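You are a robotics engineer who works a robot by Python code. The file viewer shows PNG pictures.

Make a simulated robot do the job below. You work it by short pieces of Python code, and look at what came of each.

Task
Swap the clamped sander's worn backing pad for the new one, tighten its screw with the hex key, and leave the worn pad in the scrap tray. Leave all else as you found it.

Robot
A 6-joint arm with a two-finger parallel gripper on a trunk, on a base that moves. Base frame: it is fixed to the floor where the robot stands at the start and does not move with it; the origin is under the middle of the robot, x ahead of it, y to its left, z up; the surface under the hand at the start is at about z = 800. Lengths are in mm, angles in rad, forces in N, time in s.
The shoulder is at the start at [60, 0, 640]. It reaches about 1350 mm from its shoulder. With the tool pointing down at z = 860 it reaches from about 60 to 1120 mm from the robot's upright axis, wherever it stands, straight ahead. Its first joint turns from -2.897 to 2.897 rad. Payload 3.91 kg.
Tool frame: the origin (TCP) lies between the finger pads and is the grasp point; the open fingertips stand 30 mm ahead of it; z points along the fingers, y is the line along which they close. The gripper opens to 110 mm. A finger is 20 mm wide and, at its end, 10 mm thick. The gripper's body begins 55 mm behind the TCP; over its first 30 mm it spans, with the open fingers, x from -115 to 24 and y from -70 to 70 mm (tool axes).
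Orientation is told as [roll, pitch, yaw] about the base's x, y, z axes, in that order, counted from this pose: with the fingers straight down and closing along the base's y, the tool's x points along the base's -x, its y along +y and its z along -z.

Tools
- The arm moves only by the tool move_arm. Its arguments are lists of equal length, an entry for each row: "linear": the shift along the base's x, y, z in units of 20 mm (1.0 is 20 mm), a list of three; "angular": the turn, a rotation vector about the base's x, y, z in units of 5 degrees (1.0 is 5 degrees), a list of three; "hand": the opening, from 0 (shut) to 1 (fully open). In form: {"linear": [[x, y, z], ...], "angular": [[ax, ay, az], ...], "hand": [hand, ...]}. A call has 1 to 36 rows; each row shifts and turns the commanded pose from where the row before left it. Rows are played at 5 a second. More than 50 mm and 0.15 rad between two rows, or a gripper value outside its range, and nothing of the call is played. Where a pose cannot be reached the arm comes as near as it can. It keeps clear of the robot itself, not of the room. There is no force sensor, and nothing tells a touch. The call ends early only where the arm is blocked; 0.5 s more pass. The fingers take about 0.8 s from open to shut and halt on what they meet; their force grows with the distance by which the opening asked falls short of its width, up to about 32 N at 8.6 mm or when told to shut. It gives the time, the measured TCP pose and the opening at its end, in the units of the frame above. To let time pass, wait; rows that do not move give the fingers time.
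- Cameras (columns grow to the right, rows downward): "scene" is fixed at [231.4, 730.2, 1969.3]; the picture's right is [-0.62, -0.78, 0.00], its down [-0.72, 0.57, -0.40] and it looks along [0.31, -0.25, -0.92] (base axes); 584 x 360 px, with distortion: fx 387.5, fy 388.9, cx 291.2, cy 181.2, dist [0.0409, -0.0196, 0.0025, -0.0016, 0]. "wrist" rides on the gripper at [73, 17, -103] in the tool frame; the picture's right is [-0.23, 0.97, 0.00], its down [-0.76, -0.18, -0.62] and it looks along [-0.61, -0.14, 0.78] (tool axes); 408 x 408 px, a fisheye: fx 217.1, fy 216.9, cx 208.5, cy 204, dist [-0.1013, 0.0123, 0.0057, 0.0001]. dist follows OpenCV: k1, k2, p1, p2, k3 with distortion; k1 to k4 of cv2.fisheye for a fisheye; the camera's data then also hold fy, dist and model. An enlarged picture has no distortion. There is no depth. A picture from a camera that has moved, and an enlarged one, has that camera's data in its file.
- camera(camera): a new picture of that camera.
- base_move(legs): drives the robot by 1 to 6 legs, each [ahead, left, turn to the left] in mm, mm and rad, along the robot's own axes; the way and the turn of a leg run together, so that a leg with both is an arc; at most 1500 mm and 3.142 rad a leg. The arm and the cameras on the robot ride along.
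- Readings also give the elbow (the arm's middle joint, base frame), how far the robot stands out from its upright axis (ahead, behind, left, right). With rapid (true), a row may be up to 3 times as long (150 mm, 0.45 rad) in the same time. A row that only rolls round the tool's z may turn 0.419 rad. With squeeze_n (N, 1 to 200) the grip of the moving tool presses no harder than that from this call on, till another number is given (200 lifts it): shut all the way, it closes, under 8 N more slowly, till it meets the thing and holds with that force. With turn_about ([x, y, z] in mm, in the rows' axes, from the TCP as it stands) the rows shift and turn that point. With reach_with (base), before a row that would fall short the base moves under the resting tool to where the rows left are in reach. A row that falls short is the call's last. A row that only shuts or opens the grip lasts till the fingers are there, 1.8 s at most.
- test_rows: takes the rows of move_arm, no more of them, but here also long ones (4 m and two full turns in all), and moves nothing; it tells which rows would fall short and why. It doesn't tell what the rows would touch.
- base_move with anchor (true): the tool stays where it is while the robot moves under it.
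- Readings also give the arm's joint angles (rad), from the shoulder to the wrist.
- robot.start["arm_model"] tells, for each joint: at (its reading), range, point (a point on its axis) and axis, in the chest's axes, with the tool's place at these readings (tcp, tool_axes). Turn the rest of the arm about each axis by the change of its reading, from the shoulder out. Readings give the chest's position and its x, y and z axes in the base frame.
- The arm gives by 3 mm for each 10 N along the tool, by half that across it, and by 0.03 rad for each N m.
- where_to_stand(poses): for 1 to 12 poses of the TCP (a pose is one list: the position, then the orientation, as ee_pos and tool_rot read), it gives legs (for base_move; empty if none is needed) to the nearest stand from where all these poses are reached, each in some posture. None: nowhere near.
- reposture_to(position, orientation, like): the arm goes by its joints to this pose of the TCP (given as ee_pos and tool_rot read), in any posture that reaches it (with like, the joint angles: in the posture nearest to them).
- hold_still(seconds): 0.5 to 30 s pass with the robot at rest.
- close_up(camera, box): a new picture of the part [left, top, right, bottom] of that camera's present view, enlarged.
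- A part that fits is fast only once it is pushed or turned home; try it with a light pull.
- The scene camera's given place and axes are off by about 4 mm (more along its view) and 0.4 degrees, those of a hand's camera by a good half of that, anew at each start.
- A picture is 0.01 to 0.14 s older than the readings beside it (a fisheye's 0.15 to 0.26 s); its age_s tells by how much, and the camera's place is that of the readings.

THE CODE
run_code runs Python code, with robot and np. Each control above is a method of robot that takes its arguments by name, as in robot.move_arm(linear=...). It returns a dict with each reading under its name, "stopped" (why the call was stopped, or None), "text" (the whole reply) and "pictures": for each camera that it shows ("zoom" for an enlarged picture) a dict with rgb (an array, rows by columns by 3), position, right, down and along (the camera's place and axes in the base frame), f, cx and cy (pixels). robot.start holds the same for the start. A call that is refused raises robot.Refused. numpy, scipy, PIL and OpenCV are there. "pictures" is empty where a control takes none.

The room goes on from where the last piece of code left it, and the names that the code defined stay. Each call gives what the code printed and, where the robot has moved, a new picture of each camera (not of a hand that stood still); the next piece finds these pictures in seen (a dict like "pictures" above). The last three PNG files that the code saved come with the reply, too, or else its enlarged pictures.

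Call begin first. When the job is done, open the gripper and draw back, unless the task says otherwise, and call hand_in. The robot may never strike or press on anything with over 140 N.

Request:
begin()

```text
The code runs in /workdir/runs/start0.
time_s: 0.0
ee_pos: [620.7, 72.8, 1077.1]
tool_rot: [0.001, 0.002, -0.001]
finger_gap: 109.9
joint angles: [-0.131, -0.052, 0.0, 1.614, 0.0, 1.578, 0.131]
elbow: [73.7, 3.3, 1235.0]
robot x, y, heading: [-1.6, -3.7, 0.002]
stands out: [738.0, 305.0, 305.0, 305.0]
chest position: [62.3, -0.4, 639.3]
chest axes: [[1.0, 0.0, -0.0028], [0.0, 1.0, -0.0002], [0.0028, 0.0002, 1.0]]
at 0 s; pictures: scene, wrist
```

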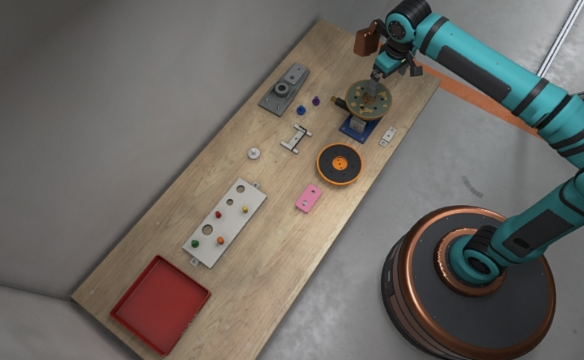

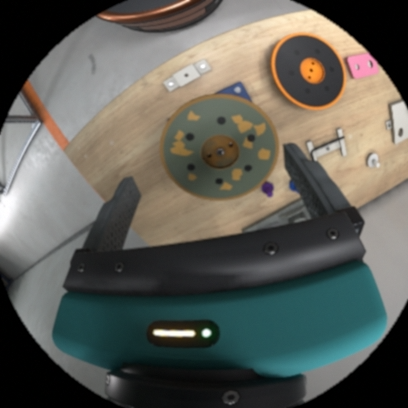

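```python
print(robot.start.keys())
for k,v in robot.start.items():
    if k!='pictures': print(k,v)
for k,v in robot.start['pictures'].items():
    print(k,{a:b for a,b in v.items() if a!='rgb'})
r=robot.close_up(camera='scene',box=[310,50,430,170])
r=robot.close_up(camera='scene',box=[240,50,360,170])
r=robot.close_up(camera='wrist',box=[150,75,290,215])
print(r['text'])
print({a:b for a,b in r['pictures']['zoom'].items() if a!='rgb'})
```

```text
dict_keys(['stopped', 'text', 'time_s', 'ee_pos', 'tool_rot', 'finger_gap', 'joint angles', 'elbow', 'robot x, y, heading', 'stands out', 'chest position', 'chest axes', 'pictures', 'arm_model'])
stopped None
text time_s: 0.0
ee_pos: [620.7, 72.8, 1077.1]
tool_rot: [0.001, 0.002, -0.001]
finger_gap: 109.9
joint angles: [-0.131, -0.052, 0.0, 1.614, 0.0, 1.578, 0.131]
elbow: [73.7, 3.3, 1235.0]
robot x, y, heading: [-1.6, -3.7, 0.002]
stands out: [738.0, 305.0, 305.0, 305.0]
chest position: [62.3, -0.4, 639.3]
chest axes: [[1.0, 0.0, -0.0028], [0.0, 1.0, -0.0002], [0.0028, 0.0002, 1.0]]
time_s 0.0
ee_pos [620.7, 72.8, 1077.1]
tool_rot [0.001, 0.002, -0.001]
finger_gap 109.9
joint angles [-0.131, -0.052, 0.0, 1.614, 0.0, 1.578, 0.131]
elbow [73.7, 3.3, 1235.0]
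robot x, y, heading [-1.6, -3.7, 0.002]
stands out [738.0, 305.0, 305.0, 305.0]
chest position [62.3, -0.4, 639.3]
chest axes [[1.0, 0.0, -0.0028], [0.0, 1.0, -0.0002], [0.0028, 0.0002, 1.0]]
arm_model {'at': [-0.13125, -0.05253, 0.0, 1.6146, -0.00035, 1.57778, 0.13142], 'range': [[-2.86234, 2.86234], [-1.46608, 2.05949], [0.0, 0.0], [0.03491, 2.56563], [-2.86234, 2.86234], [-2.00713, 2.00713], [-3.00197, 3.00197]], 'point': [[-1.4, -0.1, -149.3], [-1.8, -0.2, 0.7], [-11.5, -1.4, 178.3], [11.5, 1.7, 595.1], [184.6, 24.5, 643.4], [553.5, 73.2, 647.6], [553.8, 73.3, 577.6]], 'axis': [[0.0028, 0.0002, -1.0], [-0.1309, 0.9914, -0.0001], [0.0, 0.0, 0.0], [-0.1309, 0.9914, -0.0001], [0.9913, 0.1309, 0.0114], [-0.1309, 0.9914, -0.0004], [0.0045, 0.0002, -1.0]], 'slides': [False, False, False, False, False, False, False], 'tcp': [554.4, 73.3, 442.6], 'tool_axes': [[-1.0, 0.0001, -0.0045], [0.0001, 1.0, 0.0002], [0.0045, 0.0002, -1.0]]}
scene {'position': array([ 231.4,  730.2, 1969.3]), 'right': array([-0.6229, -0.7823,  0.    ]), 'down': array([-0.7168,  0.5708, -0.4004]), 'along': array([ 0.3132, -0.2494, -0.9163]), 'f': 387.5, 'cx': 291.2, 'cy': 181.2, 'fy': 388.9, 'dist': array([ 0.0409, -0.0196,  0.0025, -0.0016,  0.    ]), 'model': 'radial', 'age_s': 0.071}
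wrist {'position': array([ 547. ,   90.3, 1181.1]), 'right': array([ 0.228 ,  0.9736, -0.0011]), 'down': array([ 0.7625, -0.1778,  0.6221]), 'along': array([ 0.6055, -0.1427, -0.7829]), 'f': 217.1, 'cx': 208.5, 'cy': 204.0, 'fy': 216.9, 'dist': array([-1.013e-01,  1.230e-02,  5.700e-03,  1.000e-04]), 'model': 'fisheye', 'age_s': 0.21}
2.27 times; it has an f, cx and cy of its own
{'position': array([ 547. ,   90.3, 1181.1]), 'right': array([ 0.228 ,  0.9736, -0.0011]), 'down': array([ 0.7625, -0.1778,  0.6221]), 'along': array([ 0.6055, -0.1427, -0.7829]), 'f': 492.9, 'cx': 166.1, 'cy': 381.1, 'age_s': 0.21}
at 0 s; pictures: 002_zoom.png, 003_zoom.png, 004_zoom.png
```

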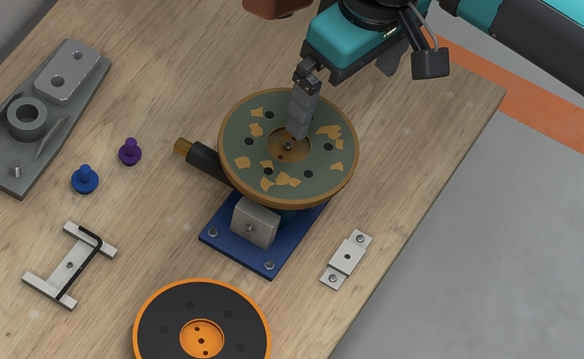

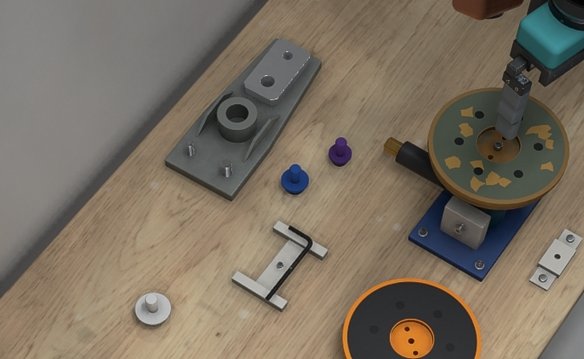

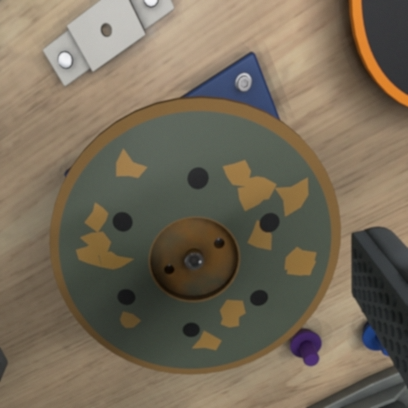

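```python
import cv2, os
from PIL import Image
def save(p,name,scale=1):
    im=Image.fromarray(p['rgb'])
    if scale!=1: im=im.resize((int(im.width*scale),int(im.height*scale)),Image.BICUBIC)
    im.save(name)
r=robot.close_up(camera='scene',box=[272,118,320,160]);save(r['pictures']['zoom'],'a.png',1.5)
r=robot.close_up(camera='scene',box=[325,75,410,155]);save(r['pictures']['zoom'],'b.png',1.5)
r=robot.close_up(camera='wrist',box=[195,127,245,177]);save(r['pictures']['zoom'],'c.png',2)
```

```text
at 0 s; pictures: a.png, b.png, c.png
```

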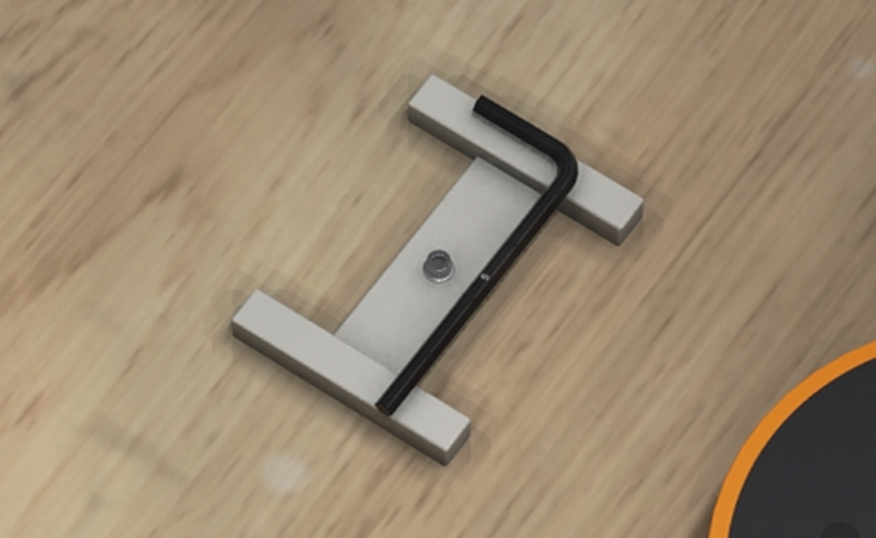

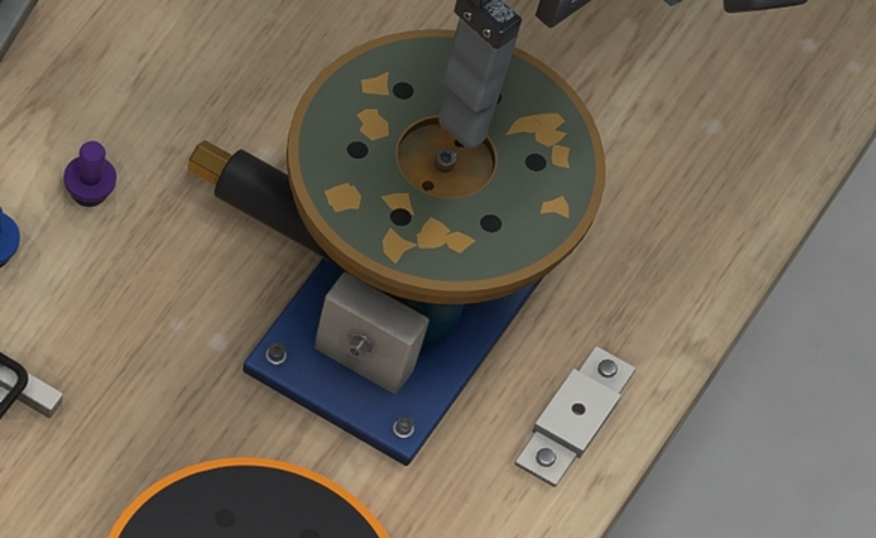

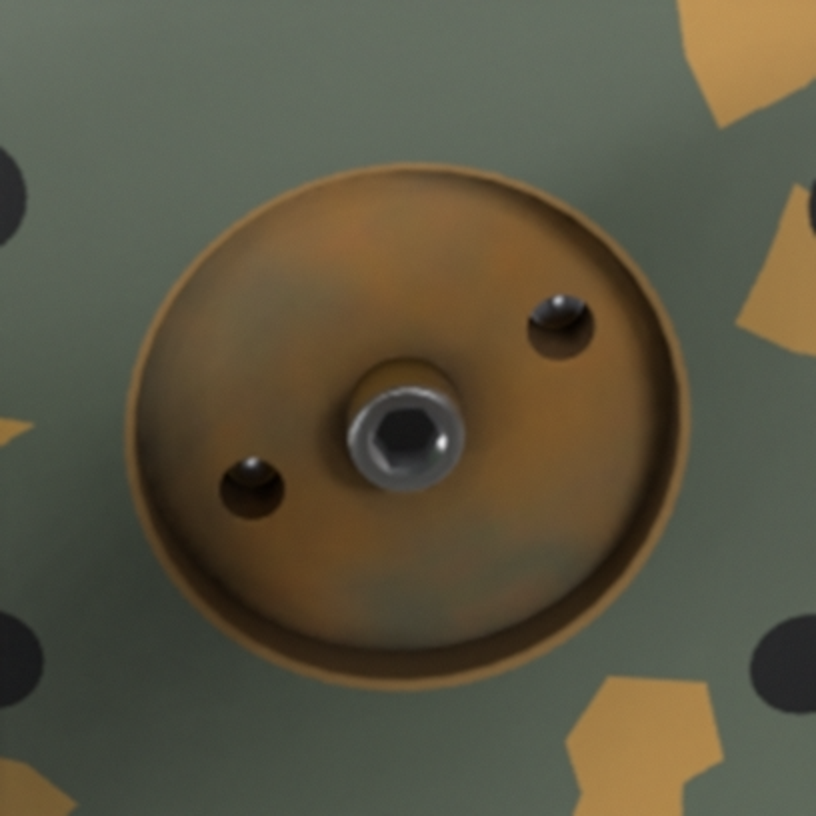

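```python
from scipy.spatial.transform import Rotation as Rot
from scipy.optimize import least_squares
np.set_printoptions(precision=3,suppress=True,linewidth=150)
R0=np.diag([-1.,1,-1])
def rpy2R(r): return Rot.from_euler('xyz',r).as_matrix()@R0
def R2rpy(R): return Rot.from_matrix(R@R0).as_euler('xyz')
def camR(p): 
    M=np.array([p['right'],p['down'],p['along']]).T
    U,S,V=np.linalg.svd(M); return U@V
def K(p): return np.array([[p['f'],0,p['cx']],[0,p.get('fy',p['f']),p['cy']],[0,0,1.]])
def ray(p,uv):
    a=np.array(uv,float).reshape(-1,1,2)
    m=p.get('model')
    if m=='fisheye': n=cv2.fisheye.undistortPoints(a,K(p),np.array(p['dist'],float))
    elif m=='radial': n=cv2.undistortPoints(a,K(p),np.array(p['dist'],float))
    else: n=cv2.undistortPoints(a,K(p),None)
    n=n.reshape(-1,2); d=np.c_[n,np.ones(len(n))]@camR(p).T
    d/=np.linalg.norm(d,axis=1)[:,None]
    return d[0] if np.ndim(uv)==1 else d
def proj(p,X):
    X=np.array(X,float); c=(X.reshape(-1,3)-p['position'])@camR(p)
    m=p.get('model')
    if m=='fisheye':
        r=np.hypot(c[:,0],c[:,1]); th=np.arctan2(r,c[:,2]); k=p['dist']
        td=th*(1+k[0]*th**2+k[1]*th**4+k[2]*th**6+k[3]*th**8)
        uv=np.c_[p['f']*td*c[:,0]/r+p['cx'],p['fy']*td*c[:,1]/r+p['cy']]
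    else:
        uv=cv2.projectPoints(c,np.zeros(3),np.zeros(3),K(p),np.array(p['dist'],float) if m=='radial' else None)[0].reshape(-1,2)
    return uv[0] if X.ndim==1 else uv
def onz(p,uv,z):
    d=ray(p,uv); t=(z-p['position'][2])/d[...,2]
    return p['position']+d*np.array(t)[...,None]
def tri(obs):
    A=np.zeros((3,3));b=np.zeros(3);L=[]
    for p,uv in obs:
        d=ray(p,uv);M=np.eye(3)-np.outer(d,d);A+=M;b+=M@p['position'];L.append((M,p['position']))
    X=np.linalg.solve(A,b)
    return X,np.array([np.linalg.norm(M@(X-o)) for M,o in L])
S0=robot.start['pictures']['scene'];W0=robot.start['pictures']['wrist']
pts={'screw':((370,97.5),(220.5,152)),'newpad':((340,163.5),(312,71)),'park':((388,135.5),(186,74)),'rest':((296,139),(326,146))}
for k,(a,b) in pts.items(): print(k,*tri([(S0,a),(W0,b)]))
for k,uv in {'tray1':(158,256),'tray2':(211,293),'tray3':(166,355),'tray4':(111,314),'tab1':(320,20),'tab2':(440,81),'tab3':(72,296),'tab4':(257,359)}.items(): print(k,onz(S0,uv,800),onz(S0,uv,830))
```

```text
screw [650.082  79.837 953.448] [1.497 1.497]
newpad [570.679 260.378 839.879] [2.94 2.94]
park [554.301  49.232 811.83 ] [0.725 0.725]
rest [743.38  301.069 802.438] [0.401 0.401]
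tray1 [689.655 878.551 800.   ] [677.897 874.744 830.   ]
tray2 [499.97  814.215 800.   ] [493.079 812.059 830.   ]
tray3 [441.121 998.66  800.   ] [435.74  991.773 830.   ]
tray4 [ 629.478 1064.651  800.   ] [ 619.265 1056.07   830.   ]
tab1 [1108.299 -115.92   800.   ] [1085.801  -94.212  830.   ]
tab2 [ 603.929 -268.894  800.   ] [ 594.372 -243.261  830.   ]
tab3 [ 743.464 1127.557  800.   ] [ 730.326 1117.362  830.   ]
tab4 [277.68  811.888 800.   ] [276.492 809.792 830.   ]
at 0 s; pictures: none, as the robot has not moved
```

```python
class St: pass
G=St(); G.p=np.array(robot.start['ee_pos'],float); G.R=rpy2R(robot.start['tool_rot']); G.h=1.0; G.last=robot.start
def meas(r=None):
    r=r or G.last
    return np.array(r['ee_pos'],float),rpy2R(r['tool_rot'])
def report(r):
    print('t',r['time_s'],'pos',r['ee_pos'],'rot',r['tool_rot'],'gap',r['finger_gap'],'j',r['joint angles'],'stop',r['stopped'],'| err',(np.array(r['ee_pos'])-G.p).round(1))
def play(poses,quiet=False,**kw):
    # poses: list of (p,R,h) absolute commanded poses
    r=None
    for i in range(0,len(poses),36):
        lin=[];ang=[];hand=[];p,R=G.p,G.R
        for (q,Q,h) in poses[i:i+36]:
            lin.append(((np.array(q)-p)/20).tolist()); ang.append((Rot.from_matrix(Q@R.T).as_rotvec()/np.radians(5)).tolist()); hand.append(float(h)); p,R=np.array(q,float),Q
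        r=robot.move_arm(linear=lin,angular=ang,hand=hand,**kw)
        G.p,G.R,G.h=p,R,hand[-1];G.last=r
        if r['stopped']:
            print('STOPPED',r['text']); G.p,G.R=meas(r); break
    if not quiet: report(r)
    return r
def seg(p0,R0_,p1,R1,h0,h1,step=30,astep=0.12,n=None):
    p0=np.array(p0,float);p1=np.array(p1,float)
    rv=Rot.from_matrix(R1@R0_.T).as_rotvec()
    n=n or max(1,int(np.ceil(max(np.linalg.norm(p1-p0)/step,np.linalg.norm(rv)/astep))))
    return [(p0+(p1-p0)*k/n,Rot.from_rotvec(rv*k/n).as_matrix()@R0_,h0+(h1-h0)*k/n) for k in range(1,n+1)]
def goto(p=None,R=None,h=None,step=30,astep=0.12,n=None,quiet=False,**kw):
    p=G.p if p is None else p; R=G.R if R is None else R; h=G.h if h is None else h
    return play(seg(G.p,G.R,p,R,G.h,h,step,astep,n),quiet=quiet,**kw)
def yawR(y): return rpy2R([0,0,y])
PICS={}
def zoom(cam,box,name=None,scale=1):
    p=robot.close_up(camera=cam,box=[float(b) for b in box])['pictures']['zoom']
    if name: PICS[name]=p; save(p,name+'.png',scale)
    return p
def cam(c,name=None,scale=1):
    p=robot.camera(camera=c)['pictures'][c]
    if name: PICS[name]=p; save(p,name+'.png',scale)
    return p
def zoomat(c,X,half,name=None,scale=2,p=None):
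    p=p or robot.camera(camera=c)['pictures'][c]
    u,v=proj(p,X); H,W=p['rgb'].shape[:2]
    hu=half*W/H
    u=np.clip(u,hu,W-hu); v=np.clip(v,half,H-half)
    return zoom(c,[round(u-hu),round(v-half),round(u+hu),round(v+half)],name,scale)
r=goto([690,300,1040],yawR(0))
print(r['text'])
```

```text
t 3.2 pos [689.3, 300.9, 1042.8] rot [-0.001, 0.002, -0.001] gap 109.9 j [-0.447, 0.169, 0.0, 1.422, 0.0, 1.548, 0.447] stop None | err [-0.7  0.9  2.8]
time_s: 3.2
ee_pos: [689.3, 300.9, 1042.8]
tool_rot: [-0.001, 0.002, -0.001]
finger_gap: 109.9
joint angles: [-0.447, 0.169, 0.0, 1.422, 0.0, 1.548, 0.447]
elbow: [190.7, 60.0, 1217.2]
joints allow a turn about the tool's z of: [2.443, -3.316]
robot x, y, heading: [-1.6, -3.7, 0.002]
stands out: [807.0, 305.0, 370.0, 305.0]
chest position: [60.9, -0.2, 639.9]
chest axes: [[1.0, 0.0, -0.0035], [0.0, 1.0, -0.0012], [0.0035, 0.0012, 1.0]]
at 3 s; pictures: scene, wrist
```

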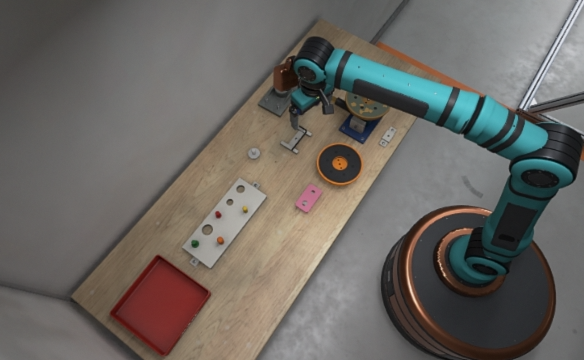

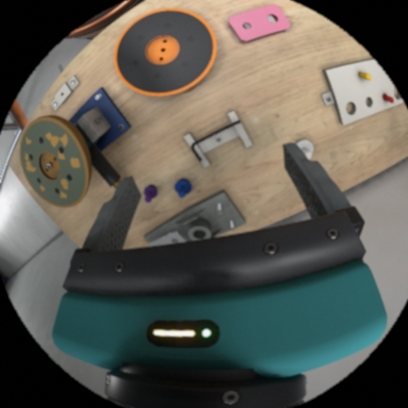

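```python
PICS['w1']=seen['wrist']
zoom('wrist',[110,0,225,115],'w1pad',2)
zoom('wrist',[178,100,258,180],'w1key',2)
zoom('wrist',[10,80,140,210],'w1sander',2)
r=robot.hold_still(seconds=1);report(r)
```

```text
t 4.2 pos [689.3, 300.8, 1042.8] rot [-0.001, 0.002, -0.001] gap 109.9 j [-0.447, 0.169, 0.0, 1.422, 0.0, 1.548, 0.447] stop None | err [-0.7  0.8  2.8]
at 4 s; pictures: scene, wrist, w1pad.png, w1key.png, w1sander.png
```

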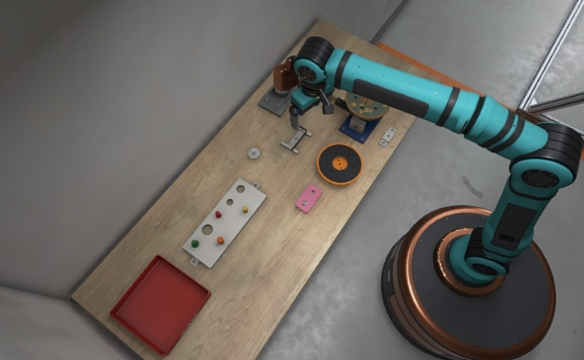

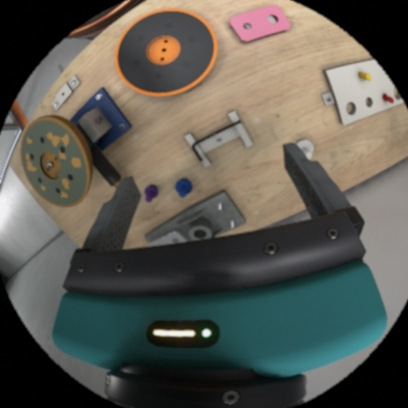

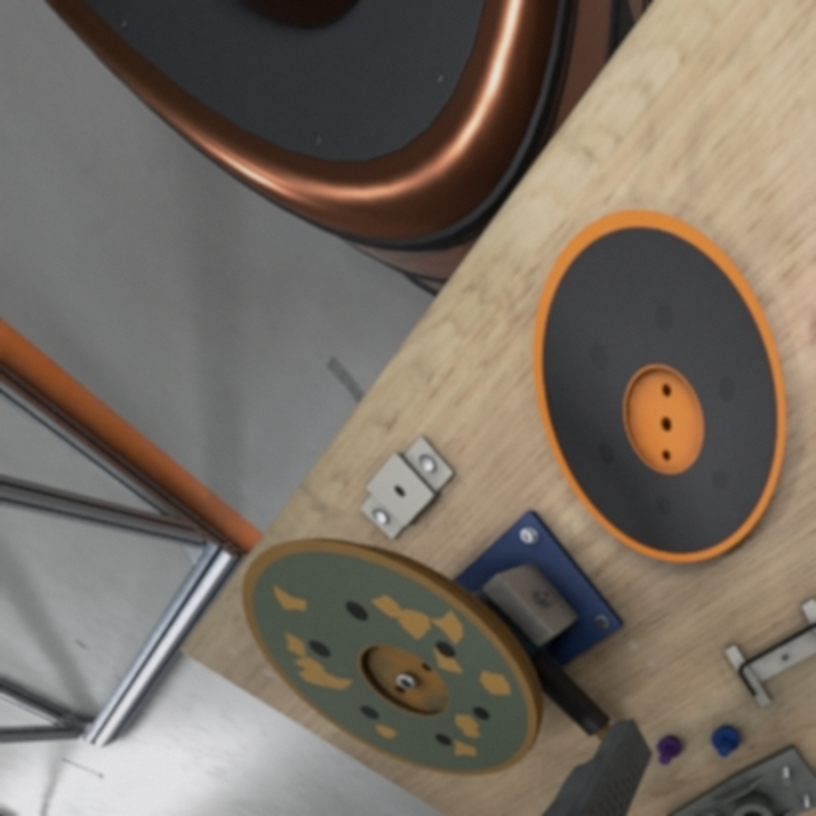

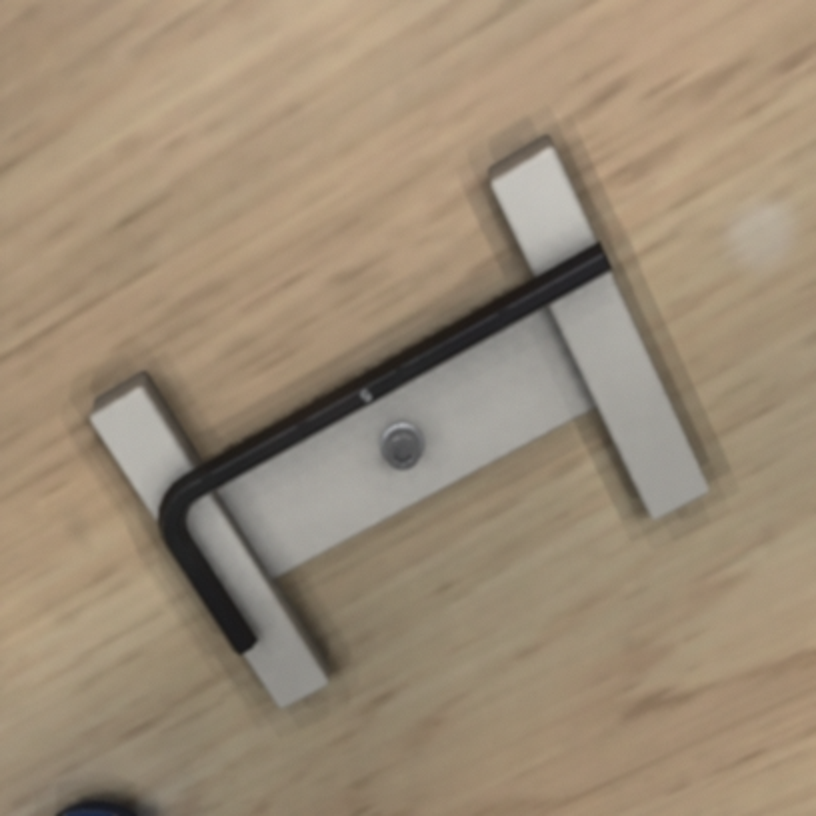

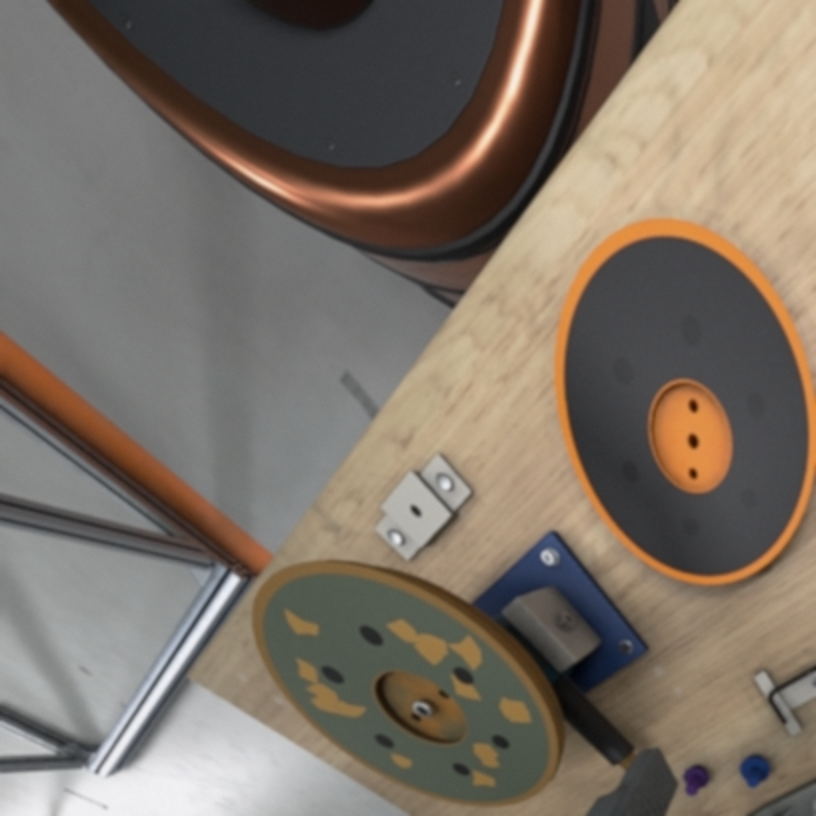

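```python
r=goto([735,300,900],yawR(0))
robot.hold_still(seconds=0.5)
p=cam('wrist');PICS['w2']=p
zoomat('wrist',[735,300,808],75,'w2key',2,p)
zoomat('wrist',[730,265,808],30,'w2keyb',2,p)
zoomat('wrist',[735,335,808],30,'w2keyc',2,p)
```

```text
t 5.8 pos [735.0, 301.7, 902.0] rot [-0.001, 0.004, -0.001] gap 109.9 j [-0.421, 0.251, 0.0, 1.571, 0.0, 1.318, 0.421] stop None | err [0.  1.7 2. ]
at 6 s; pictures: scene, wrist, w2key.png, w2keyb.png, w2keyc.png
```

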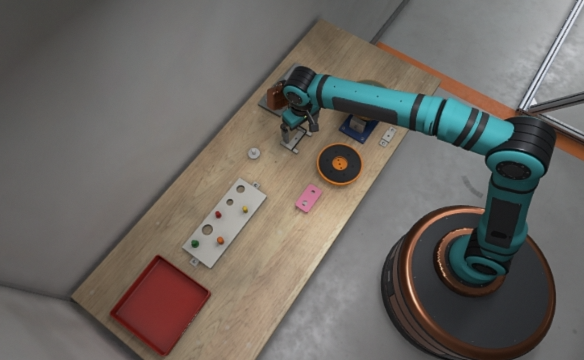

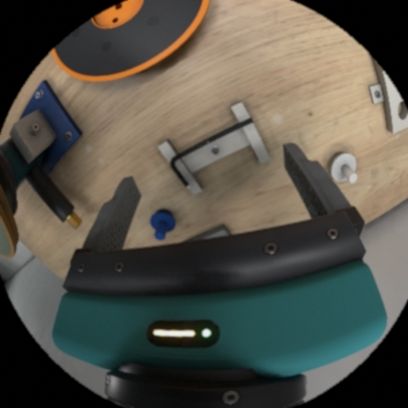

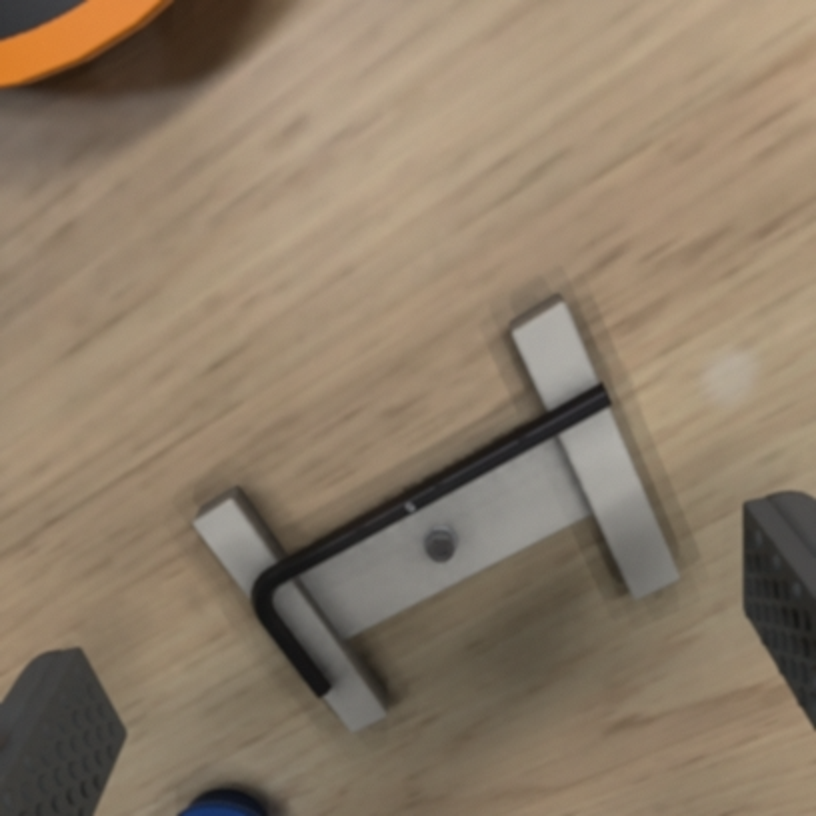

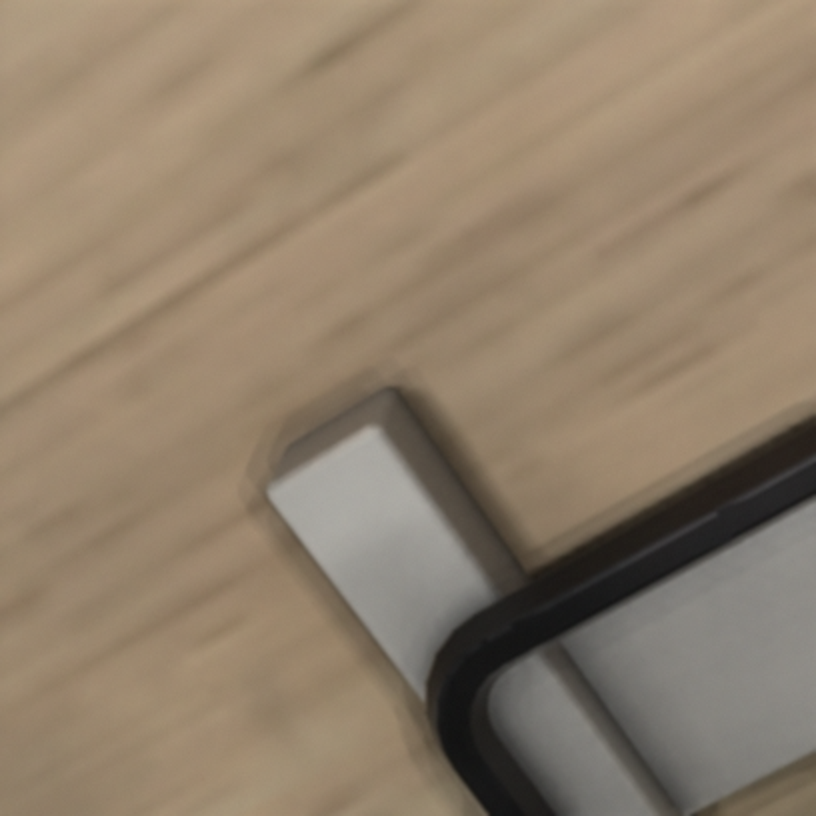

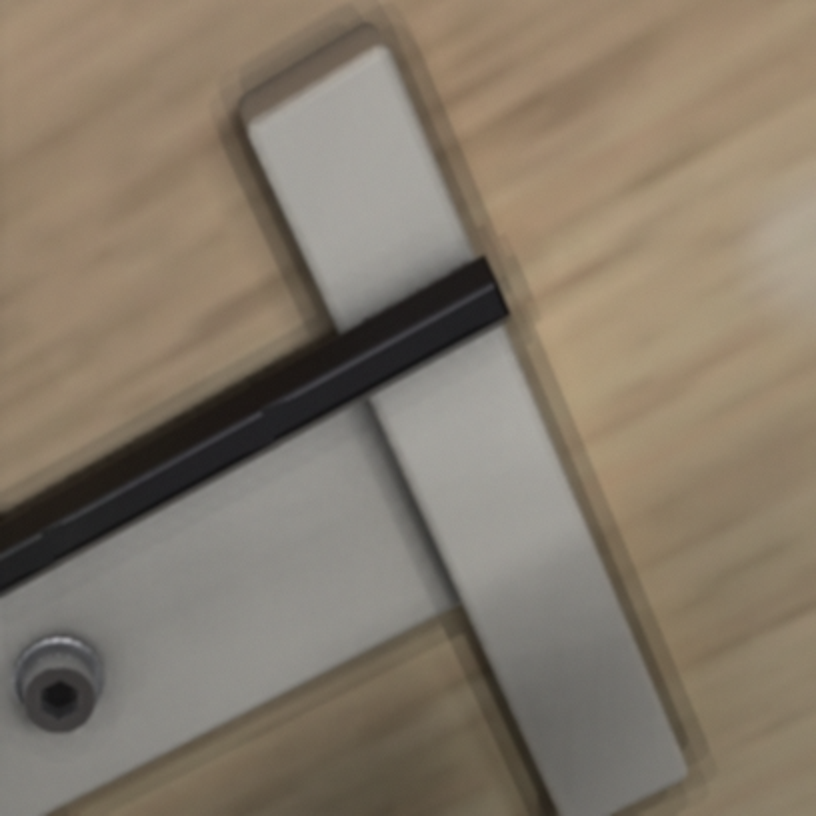

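```python
def rows(poses,p=None,R=None):
    lin=[];ang=[];hand=[]
    p=G.p if p is None else p;R=G.R if R is None else R
    for (q,Q,h) in poses:
        lin.append(((np.array(q)-p)/20).tolist()); ang.append((Rot.from_matrix(Q@R.T).as_rotvec()/np.radians(5)).tolist()); hand.append(float(h)); p,R=np.array(q,float),Q
    return dict(linear=lin,angular=ang,hand=hand)
def test(poses): 
    r=robot.test_rows(**rows(poses)); print(r['text']); return r
def Rz(a): return Rot.from_rotvec([0,0,a]).as_matrix()
def Ry(a): return Rot.from_rotvec([0,a,0]).as_matrix()
def Rx(a): return Rot.from_rotvec([a,0,0]).as_matrix()
d2r=np.radians
def YP(yaw,pitch=0,roll=0): # degrees; pitch>0: fingers swing toward the way the camera looks
    return Rz(d2r(yaw))@Ry(-d2r(pitch))@Rx(d2r(roll))@R0
test([([735,300,980],G.R,1),([640,430,980],YP(-80,0),1),([640,430,880],YP(-80,45),1)])
goto([735,300,980],quiet=True);goto([640,430,980],YP(-80,0),quiet=True);goto([640,430,880],YP(-80,45))
robot.hold_still(seconds=0.5)
p=cam('wrist');PICS['w3']=p
zoomat('wrist',[570,260,820],60,'w3pad',2,p)
zoomat('wrist',[650,80,890],50,'w3sander',2,p)
```

```text
every row is in reach
t 12.6 pos [639.4, 428.5, 881.9] rot [-0.001, -0.785, -1.397] gap 109.9 j [-0.803, 0.377, 0.0, 1.541, -0.616, 1.721, 2.267] stop None | err [-0.6 -1.5  1.9]
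at 13 s; pictures: scene, wrist, w3pad.png, w3sander.png
```

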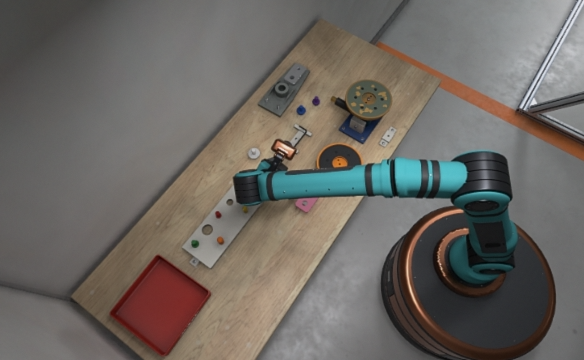

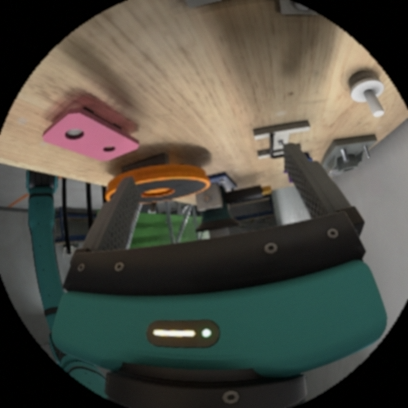

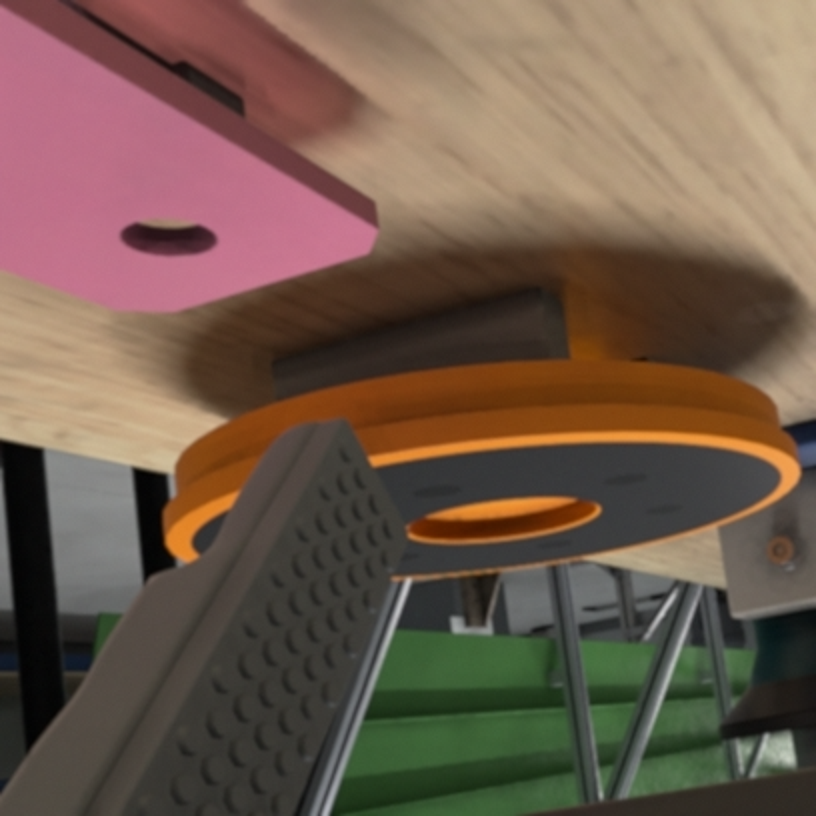

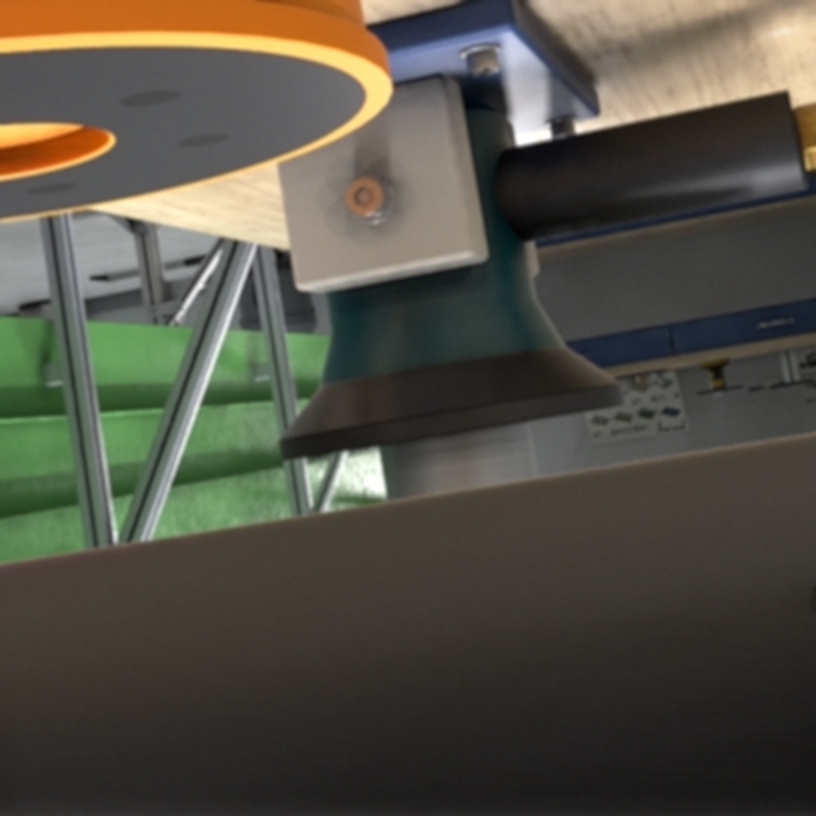

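```python
goto([660,300,960],YP(-85,55))
robot.hold_still(seconds=0.5)
p=cam('wrist');PICS['w4']=p
zoomat('wrist',[650,80,900],55,'w4sander',2,p)
zoomat('wrist',[554,49,810],25,'w4park',2,p)
PICS['s4']=cam('scene')
zoomat('scene',[650,80,950],30,'s4sander',1.5,PICS['s4'])
```

```text
t 14.8 pos [657.2, 299.7, 961.9] rot [-0.002, -0.961, -1.483] gap 109.9 j [-0.677, 0.276, 0.0, 1.59, -0.784, 1.841, 2.173] stop None | err [-2.8 -0.3  1.9]
at 15 s; pictures: scene, wrist, w4sander.png, w4park.png, s4sander.png
```

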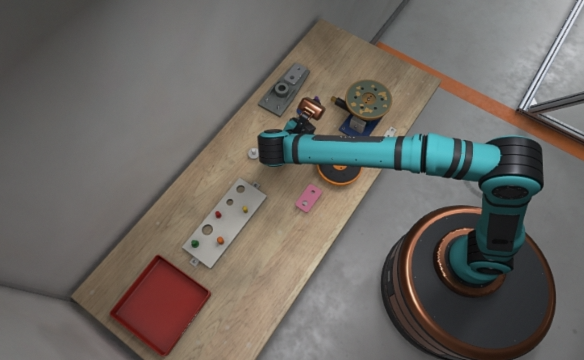

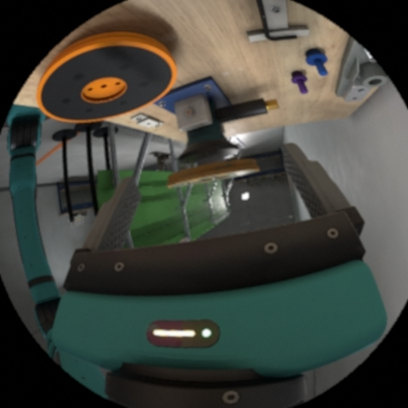

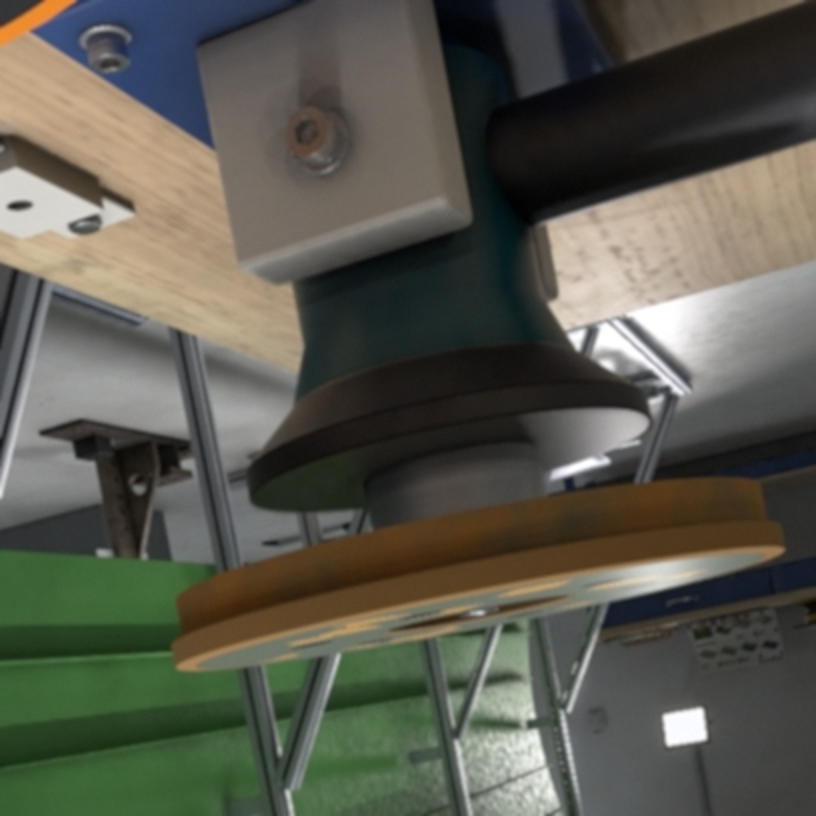

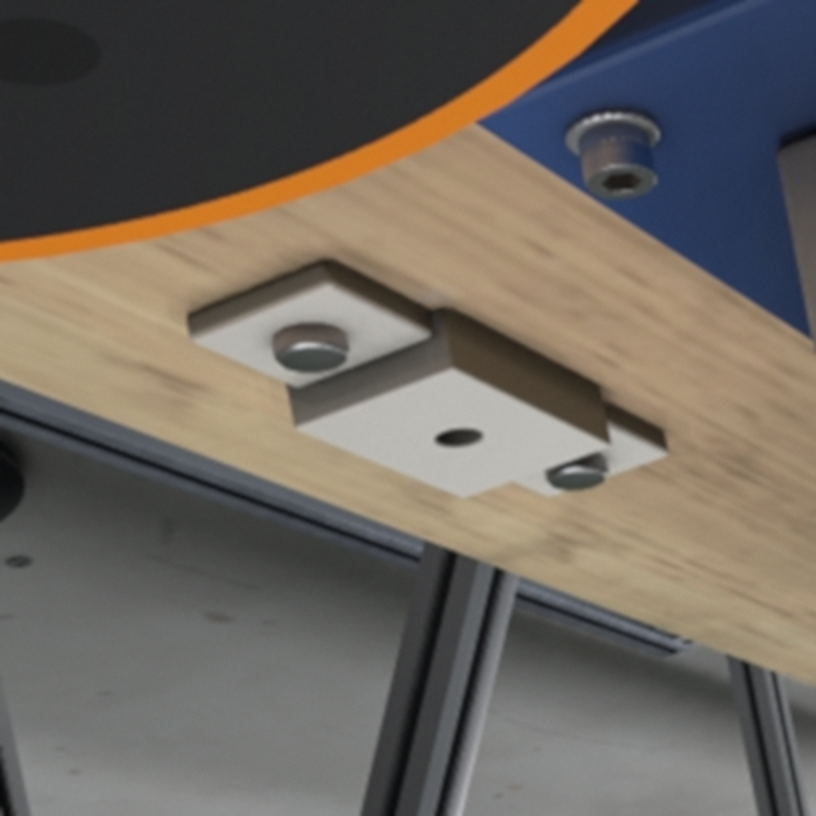

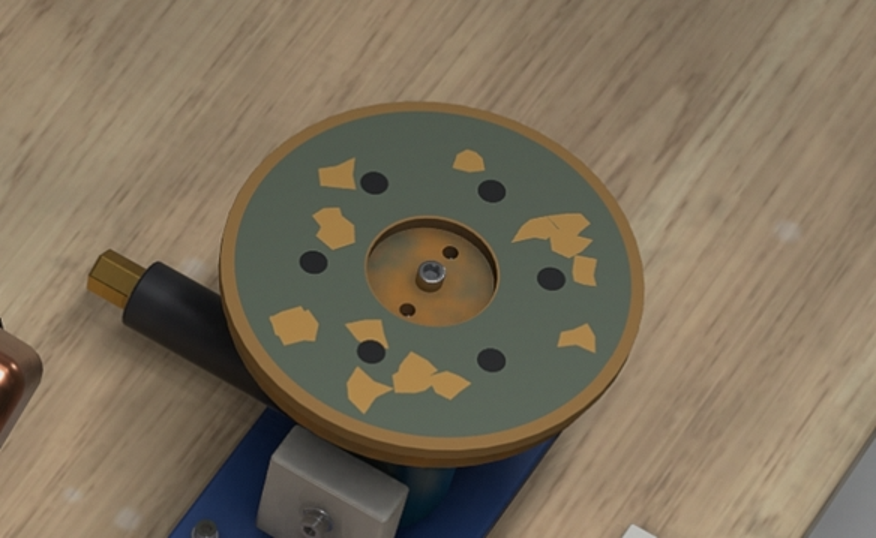

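```python
def shot(X,half,name=None,scale=2,wait=0.5):
    if wait: G.last=robot.hold_still(seconds=wait)
    p=robot.camera(camera='wrist')['pictures']['wrist']
    z=zoomat('wrist',X,half,name,scale,p)
    z['tcp'],z['R']=meas(); z['cmdp']=G.p.copy(); z['cmdR']=G.R.copy(); z['full']=p; z['last']={k:v for k,v in G.last.items() if k!='pictures'}
    return z
SC=np.array([650,80,953.])
goto([660,300,1040],YP(-85,0),quiet=True)
CAL=[]
for i,(yaw,pit,dx,dy,z) in enumerate([(-90,0,0,10,1030),(-45,0,-10,10,1010),(0,0,0,0,1005),(0,0,-20,0,1040),(45,0,-10,-10,1010),(90,0,0,-10,1020),(135,0,10,-10,1010),(170,0,10,0,1030),(90,20,0,0,1010),(0,20,0,0,1010),(0,-15,0,0,1020)]):
    goto([650+dx,80+dy,z],YP(yaw,pit),quiet=True)
    c=shot(SC,70); c2=shot(SC,34,wait=0); CAL.append((c,c2)); report(G.last)
def sheet(ims,name,cols=4,size=None):
    ims=[np.array(Image.fromarray(i).resize(size,Image.BICUBIC)) if size else i for i in ims]
    while len(ims)%cols: ims.append(np.zeros_like(ims[0]))
    Image.fromarray(np.vstack([np.hstack(ims[i:i+cols]) for i in range(0,len(ims),cols)])).save(name)
sheet([c['rgb'] for c,_ in CAL],'cal.png');sheet([c['rgb'] for _,c in CAL],'cal2.png')
```

```text
t 20.8 pos [650.4, 91.3, 1032.1] rot [-0.001, -0.001, -1.569] gap 109.9 j [-0.154, -0.005, 0.0, 1.648, -0.003, 1.496, 1.723] stop None | err [0.4 1.3 2.1]
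t 23.3 pos [639.9, 89.3, 1013.9] rot [-0.004, -0.003, -0.783] gap 109.9 j [-0.157, -0.019, 0.0, 1.7, -0.005, 1.463, 0.941] stop None | err [-0.1 -0.7  3.9]
t 25.8 pos [648.6, 80.9, 1008.8] rot [0.0, 0.002, 0.005] gap 109.9 j [-0.136, -0.005, 0.0, 1.693, 0.0, 1.452, 0.133] stop None | err [-1.4  0.9  3.8]
t 27.3 pos [629.2, 80.6, 1041.9] rot [0.0, 0.002, 0.005] gap 109.9 j [-0.141, -0.04, 0.0, 1.667, 0.0, 1.513, 0.138] stop None | err [-0.8  0.6  1.9]
t 29.7 pos [637.4, 70.1, 1012.8] rot [0.005, 0.0, 0.787] gap 109.9 j [-0.12, -0.026, 0.0, 1.707, 0.002, 1.461, -0.667] stop None | err [-2.6  0.1  2.8]
t 32.2 pos [649.2, 70.4, 1022.0] rot [0.006, 0.002, 1.569] gap 109.9 j [-0.12, -0.009, 0.0, 1.67, -0.002, 1.482, -1.449] stop None | err [-0.8  0.4  2. ]
t 34.7 pos [658.9, 69.3, 1011.4] rot [0.003, -0.005, 2.357] gap 109.9 j [-0.117, 0.009, 0.0, 1.67, 0.002, 1.464, -2.241] stop None | err [-1.1 -0.7  1.4]
t 37.0 pos [658.6, 80.6, 1032.6] rot [0.001, -0.006, 2.966] gap 109.9 j [-0.134, 0.009, 0.0, 1.632, 0.002, 1.501, -2.833] stop None | err [-1.4  0.6  2.6]
t 40.5 pos [648.6, 81.6, 1012.4] rot [-0.002, -0.35, 1.579] gap 109.9 j [-0.019, -0.016, 0.0, 1.719, 0.353, 1.436, -1.606] stop None | err [-1.4  1.6  2.4]
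t 44.3 pos [648.6, 81.2, 1012.9] rot [-0.001, -0.347, 0.005] gap 109.9 j [-0.155, -0.122, 0.0, 1.827, -0.059, 1.089, 0.169] stop None | err [-1.4  1.2  2.9]
t 46.5 pos [649.2, 80.0, 1021.7] rot [-0.001, 0.262, 0.003] gap 109.9 j [-0.127, 0.08, 0.0, 1.583, 0.03, 1.735, 0.124] stop None | err [-0.8  0.   1.7]
at 47 s; pictures: scene, wrist, cal.png, cal2.png
```

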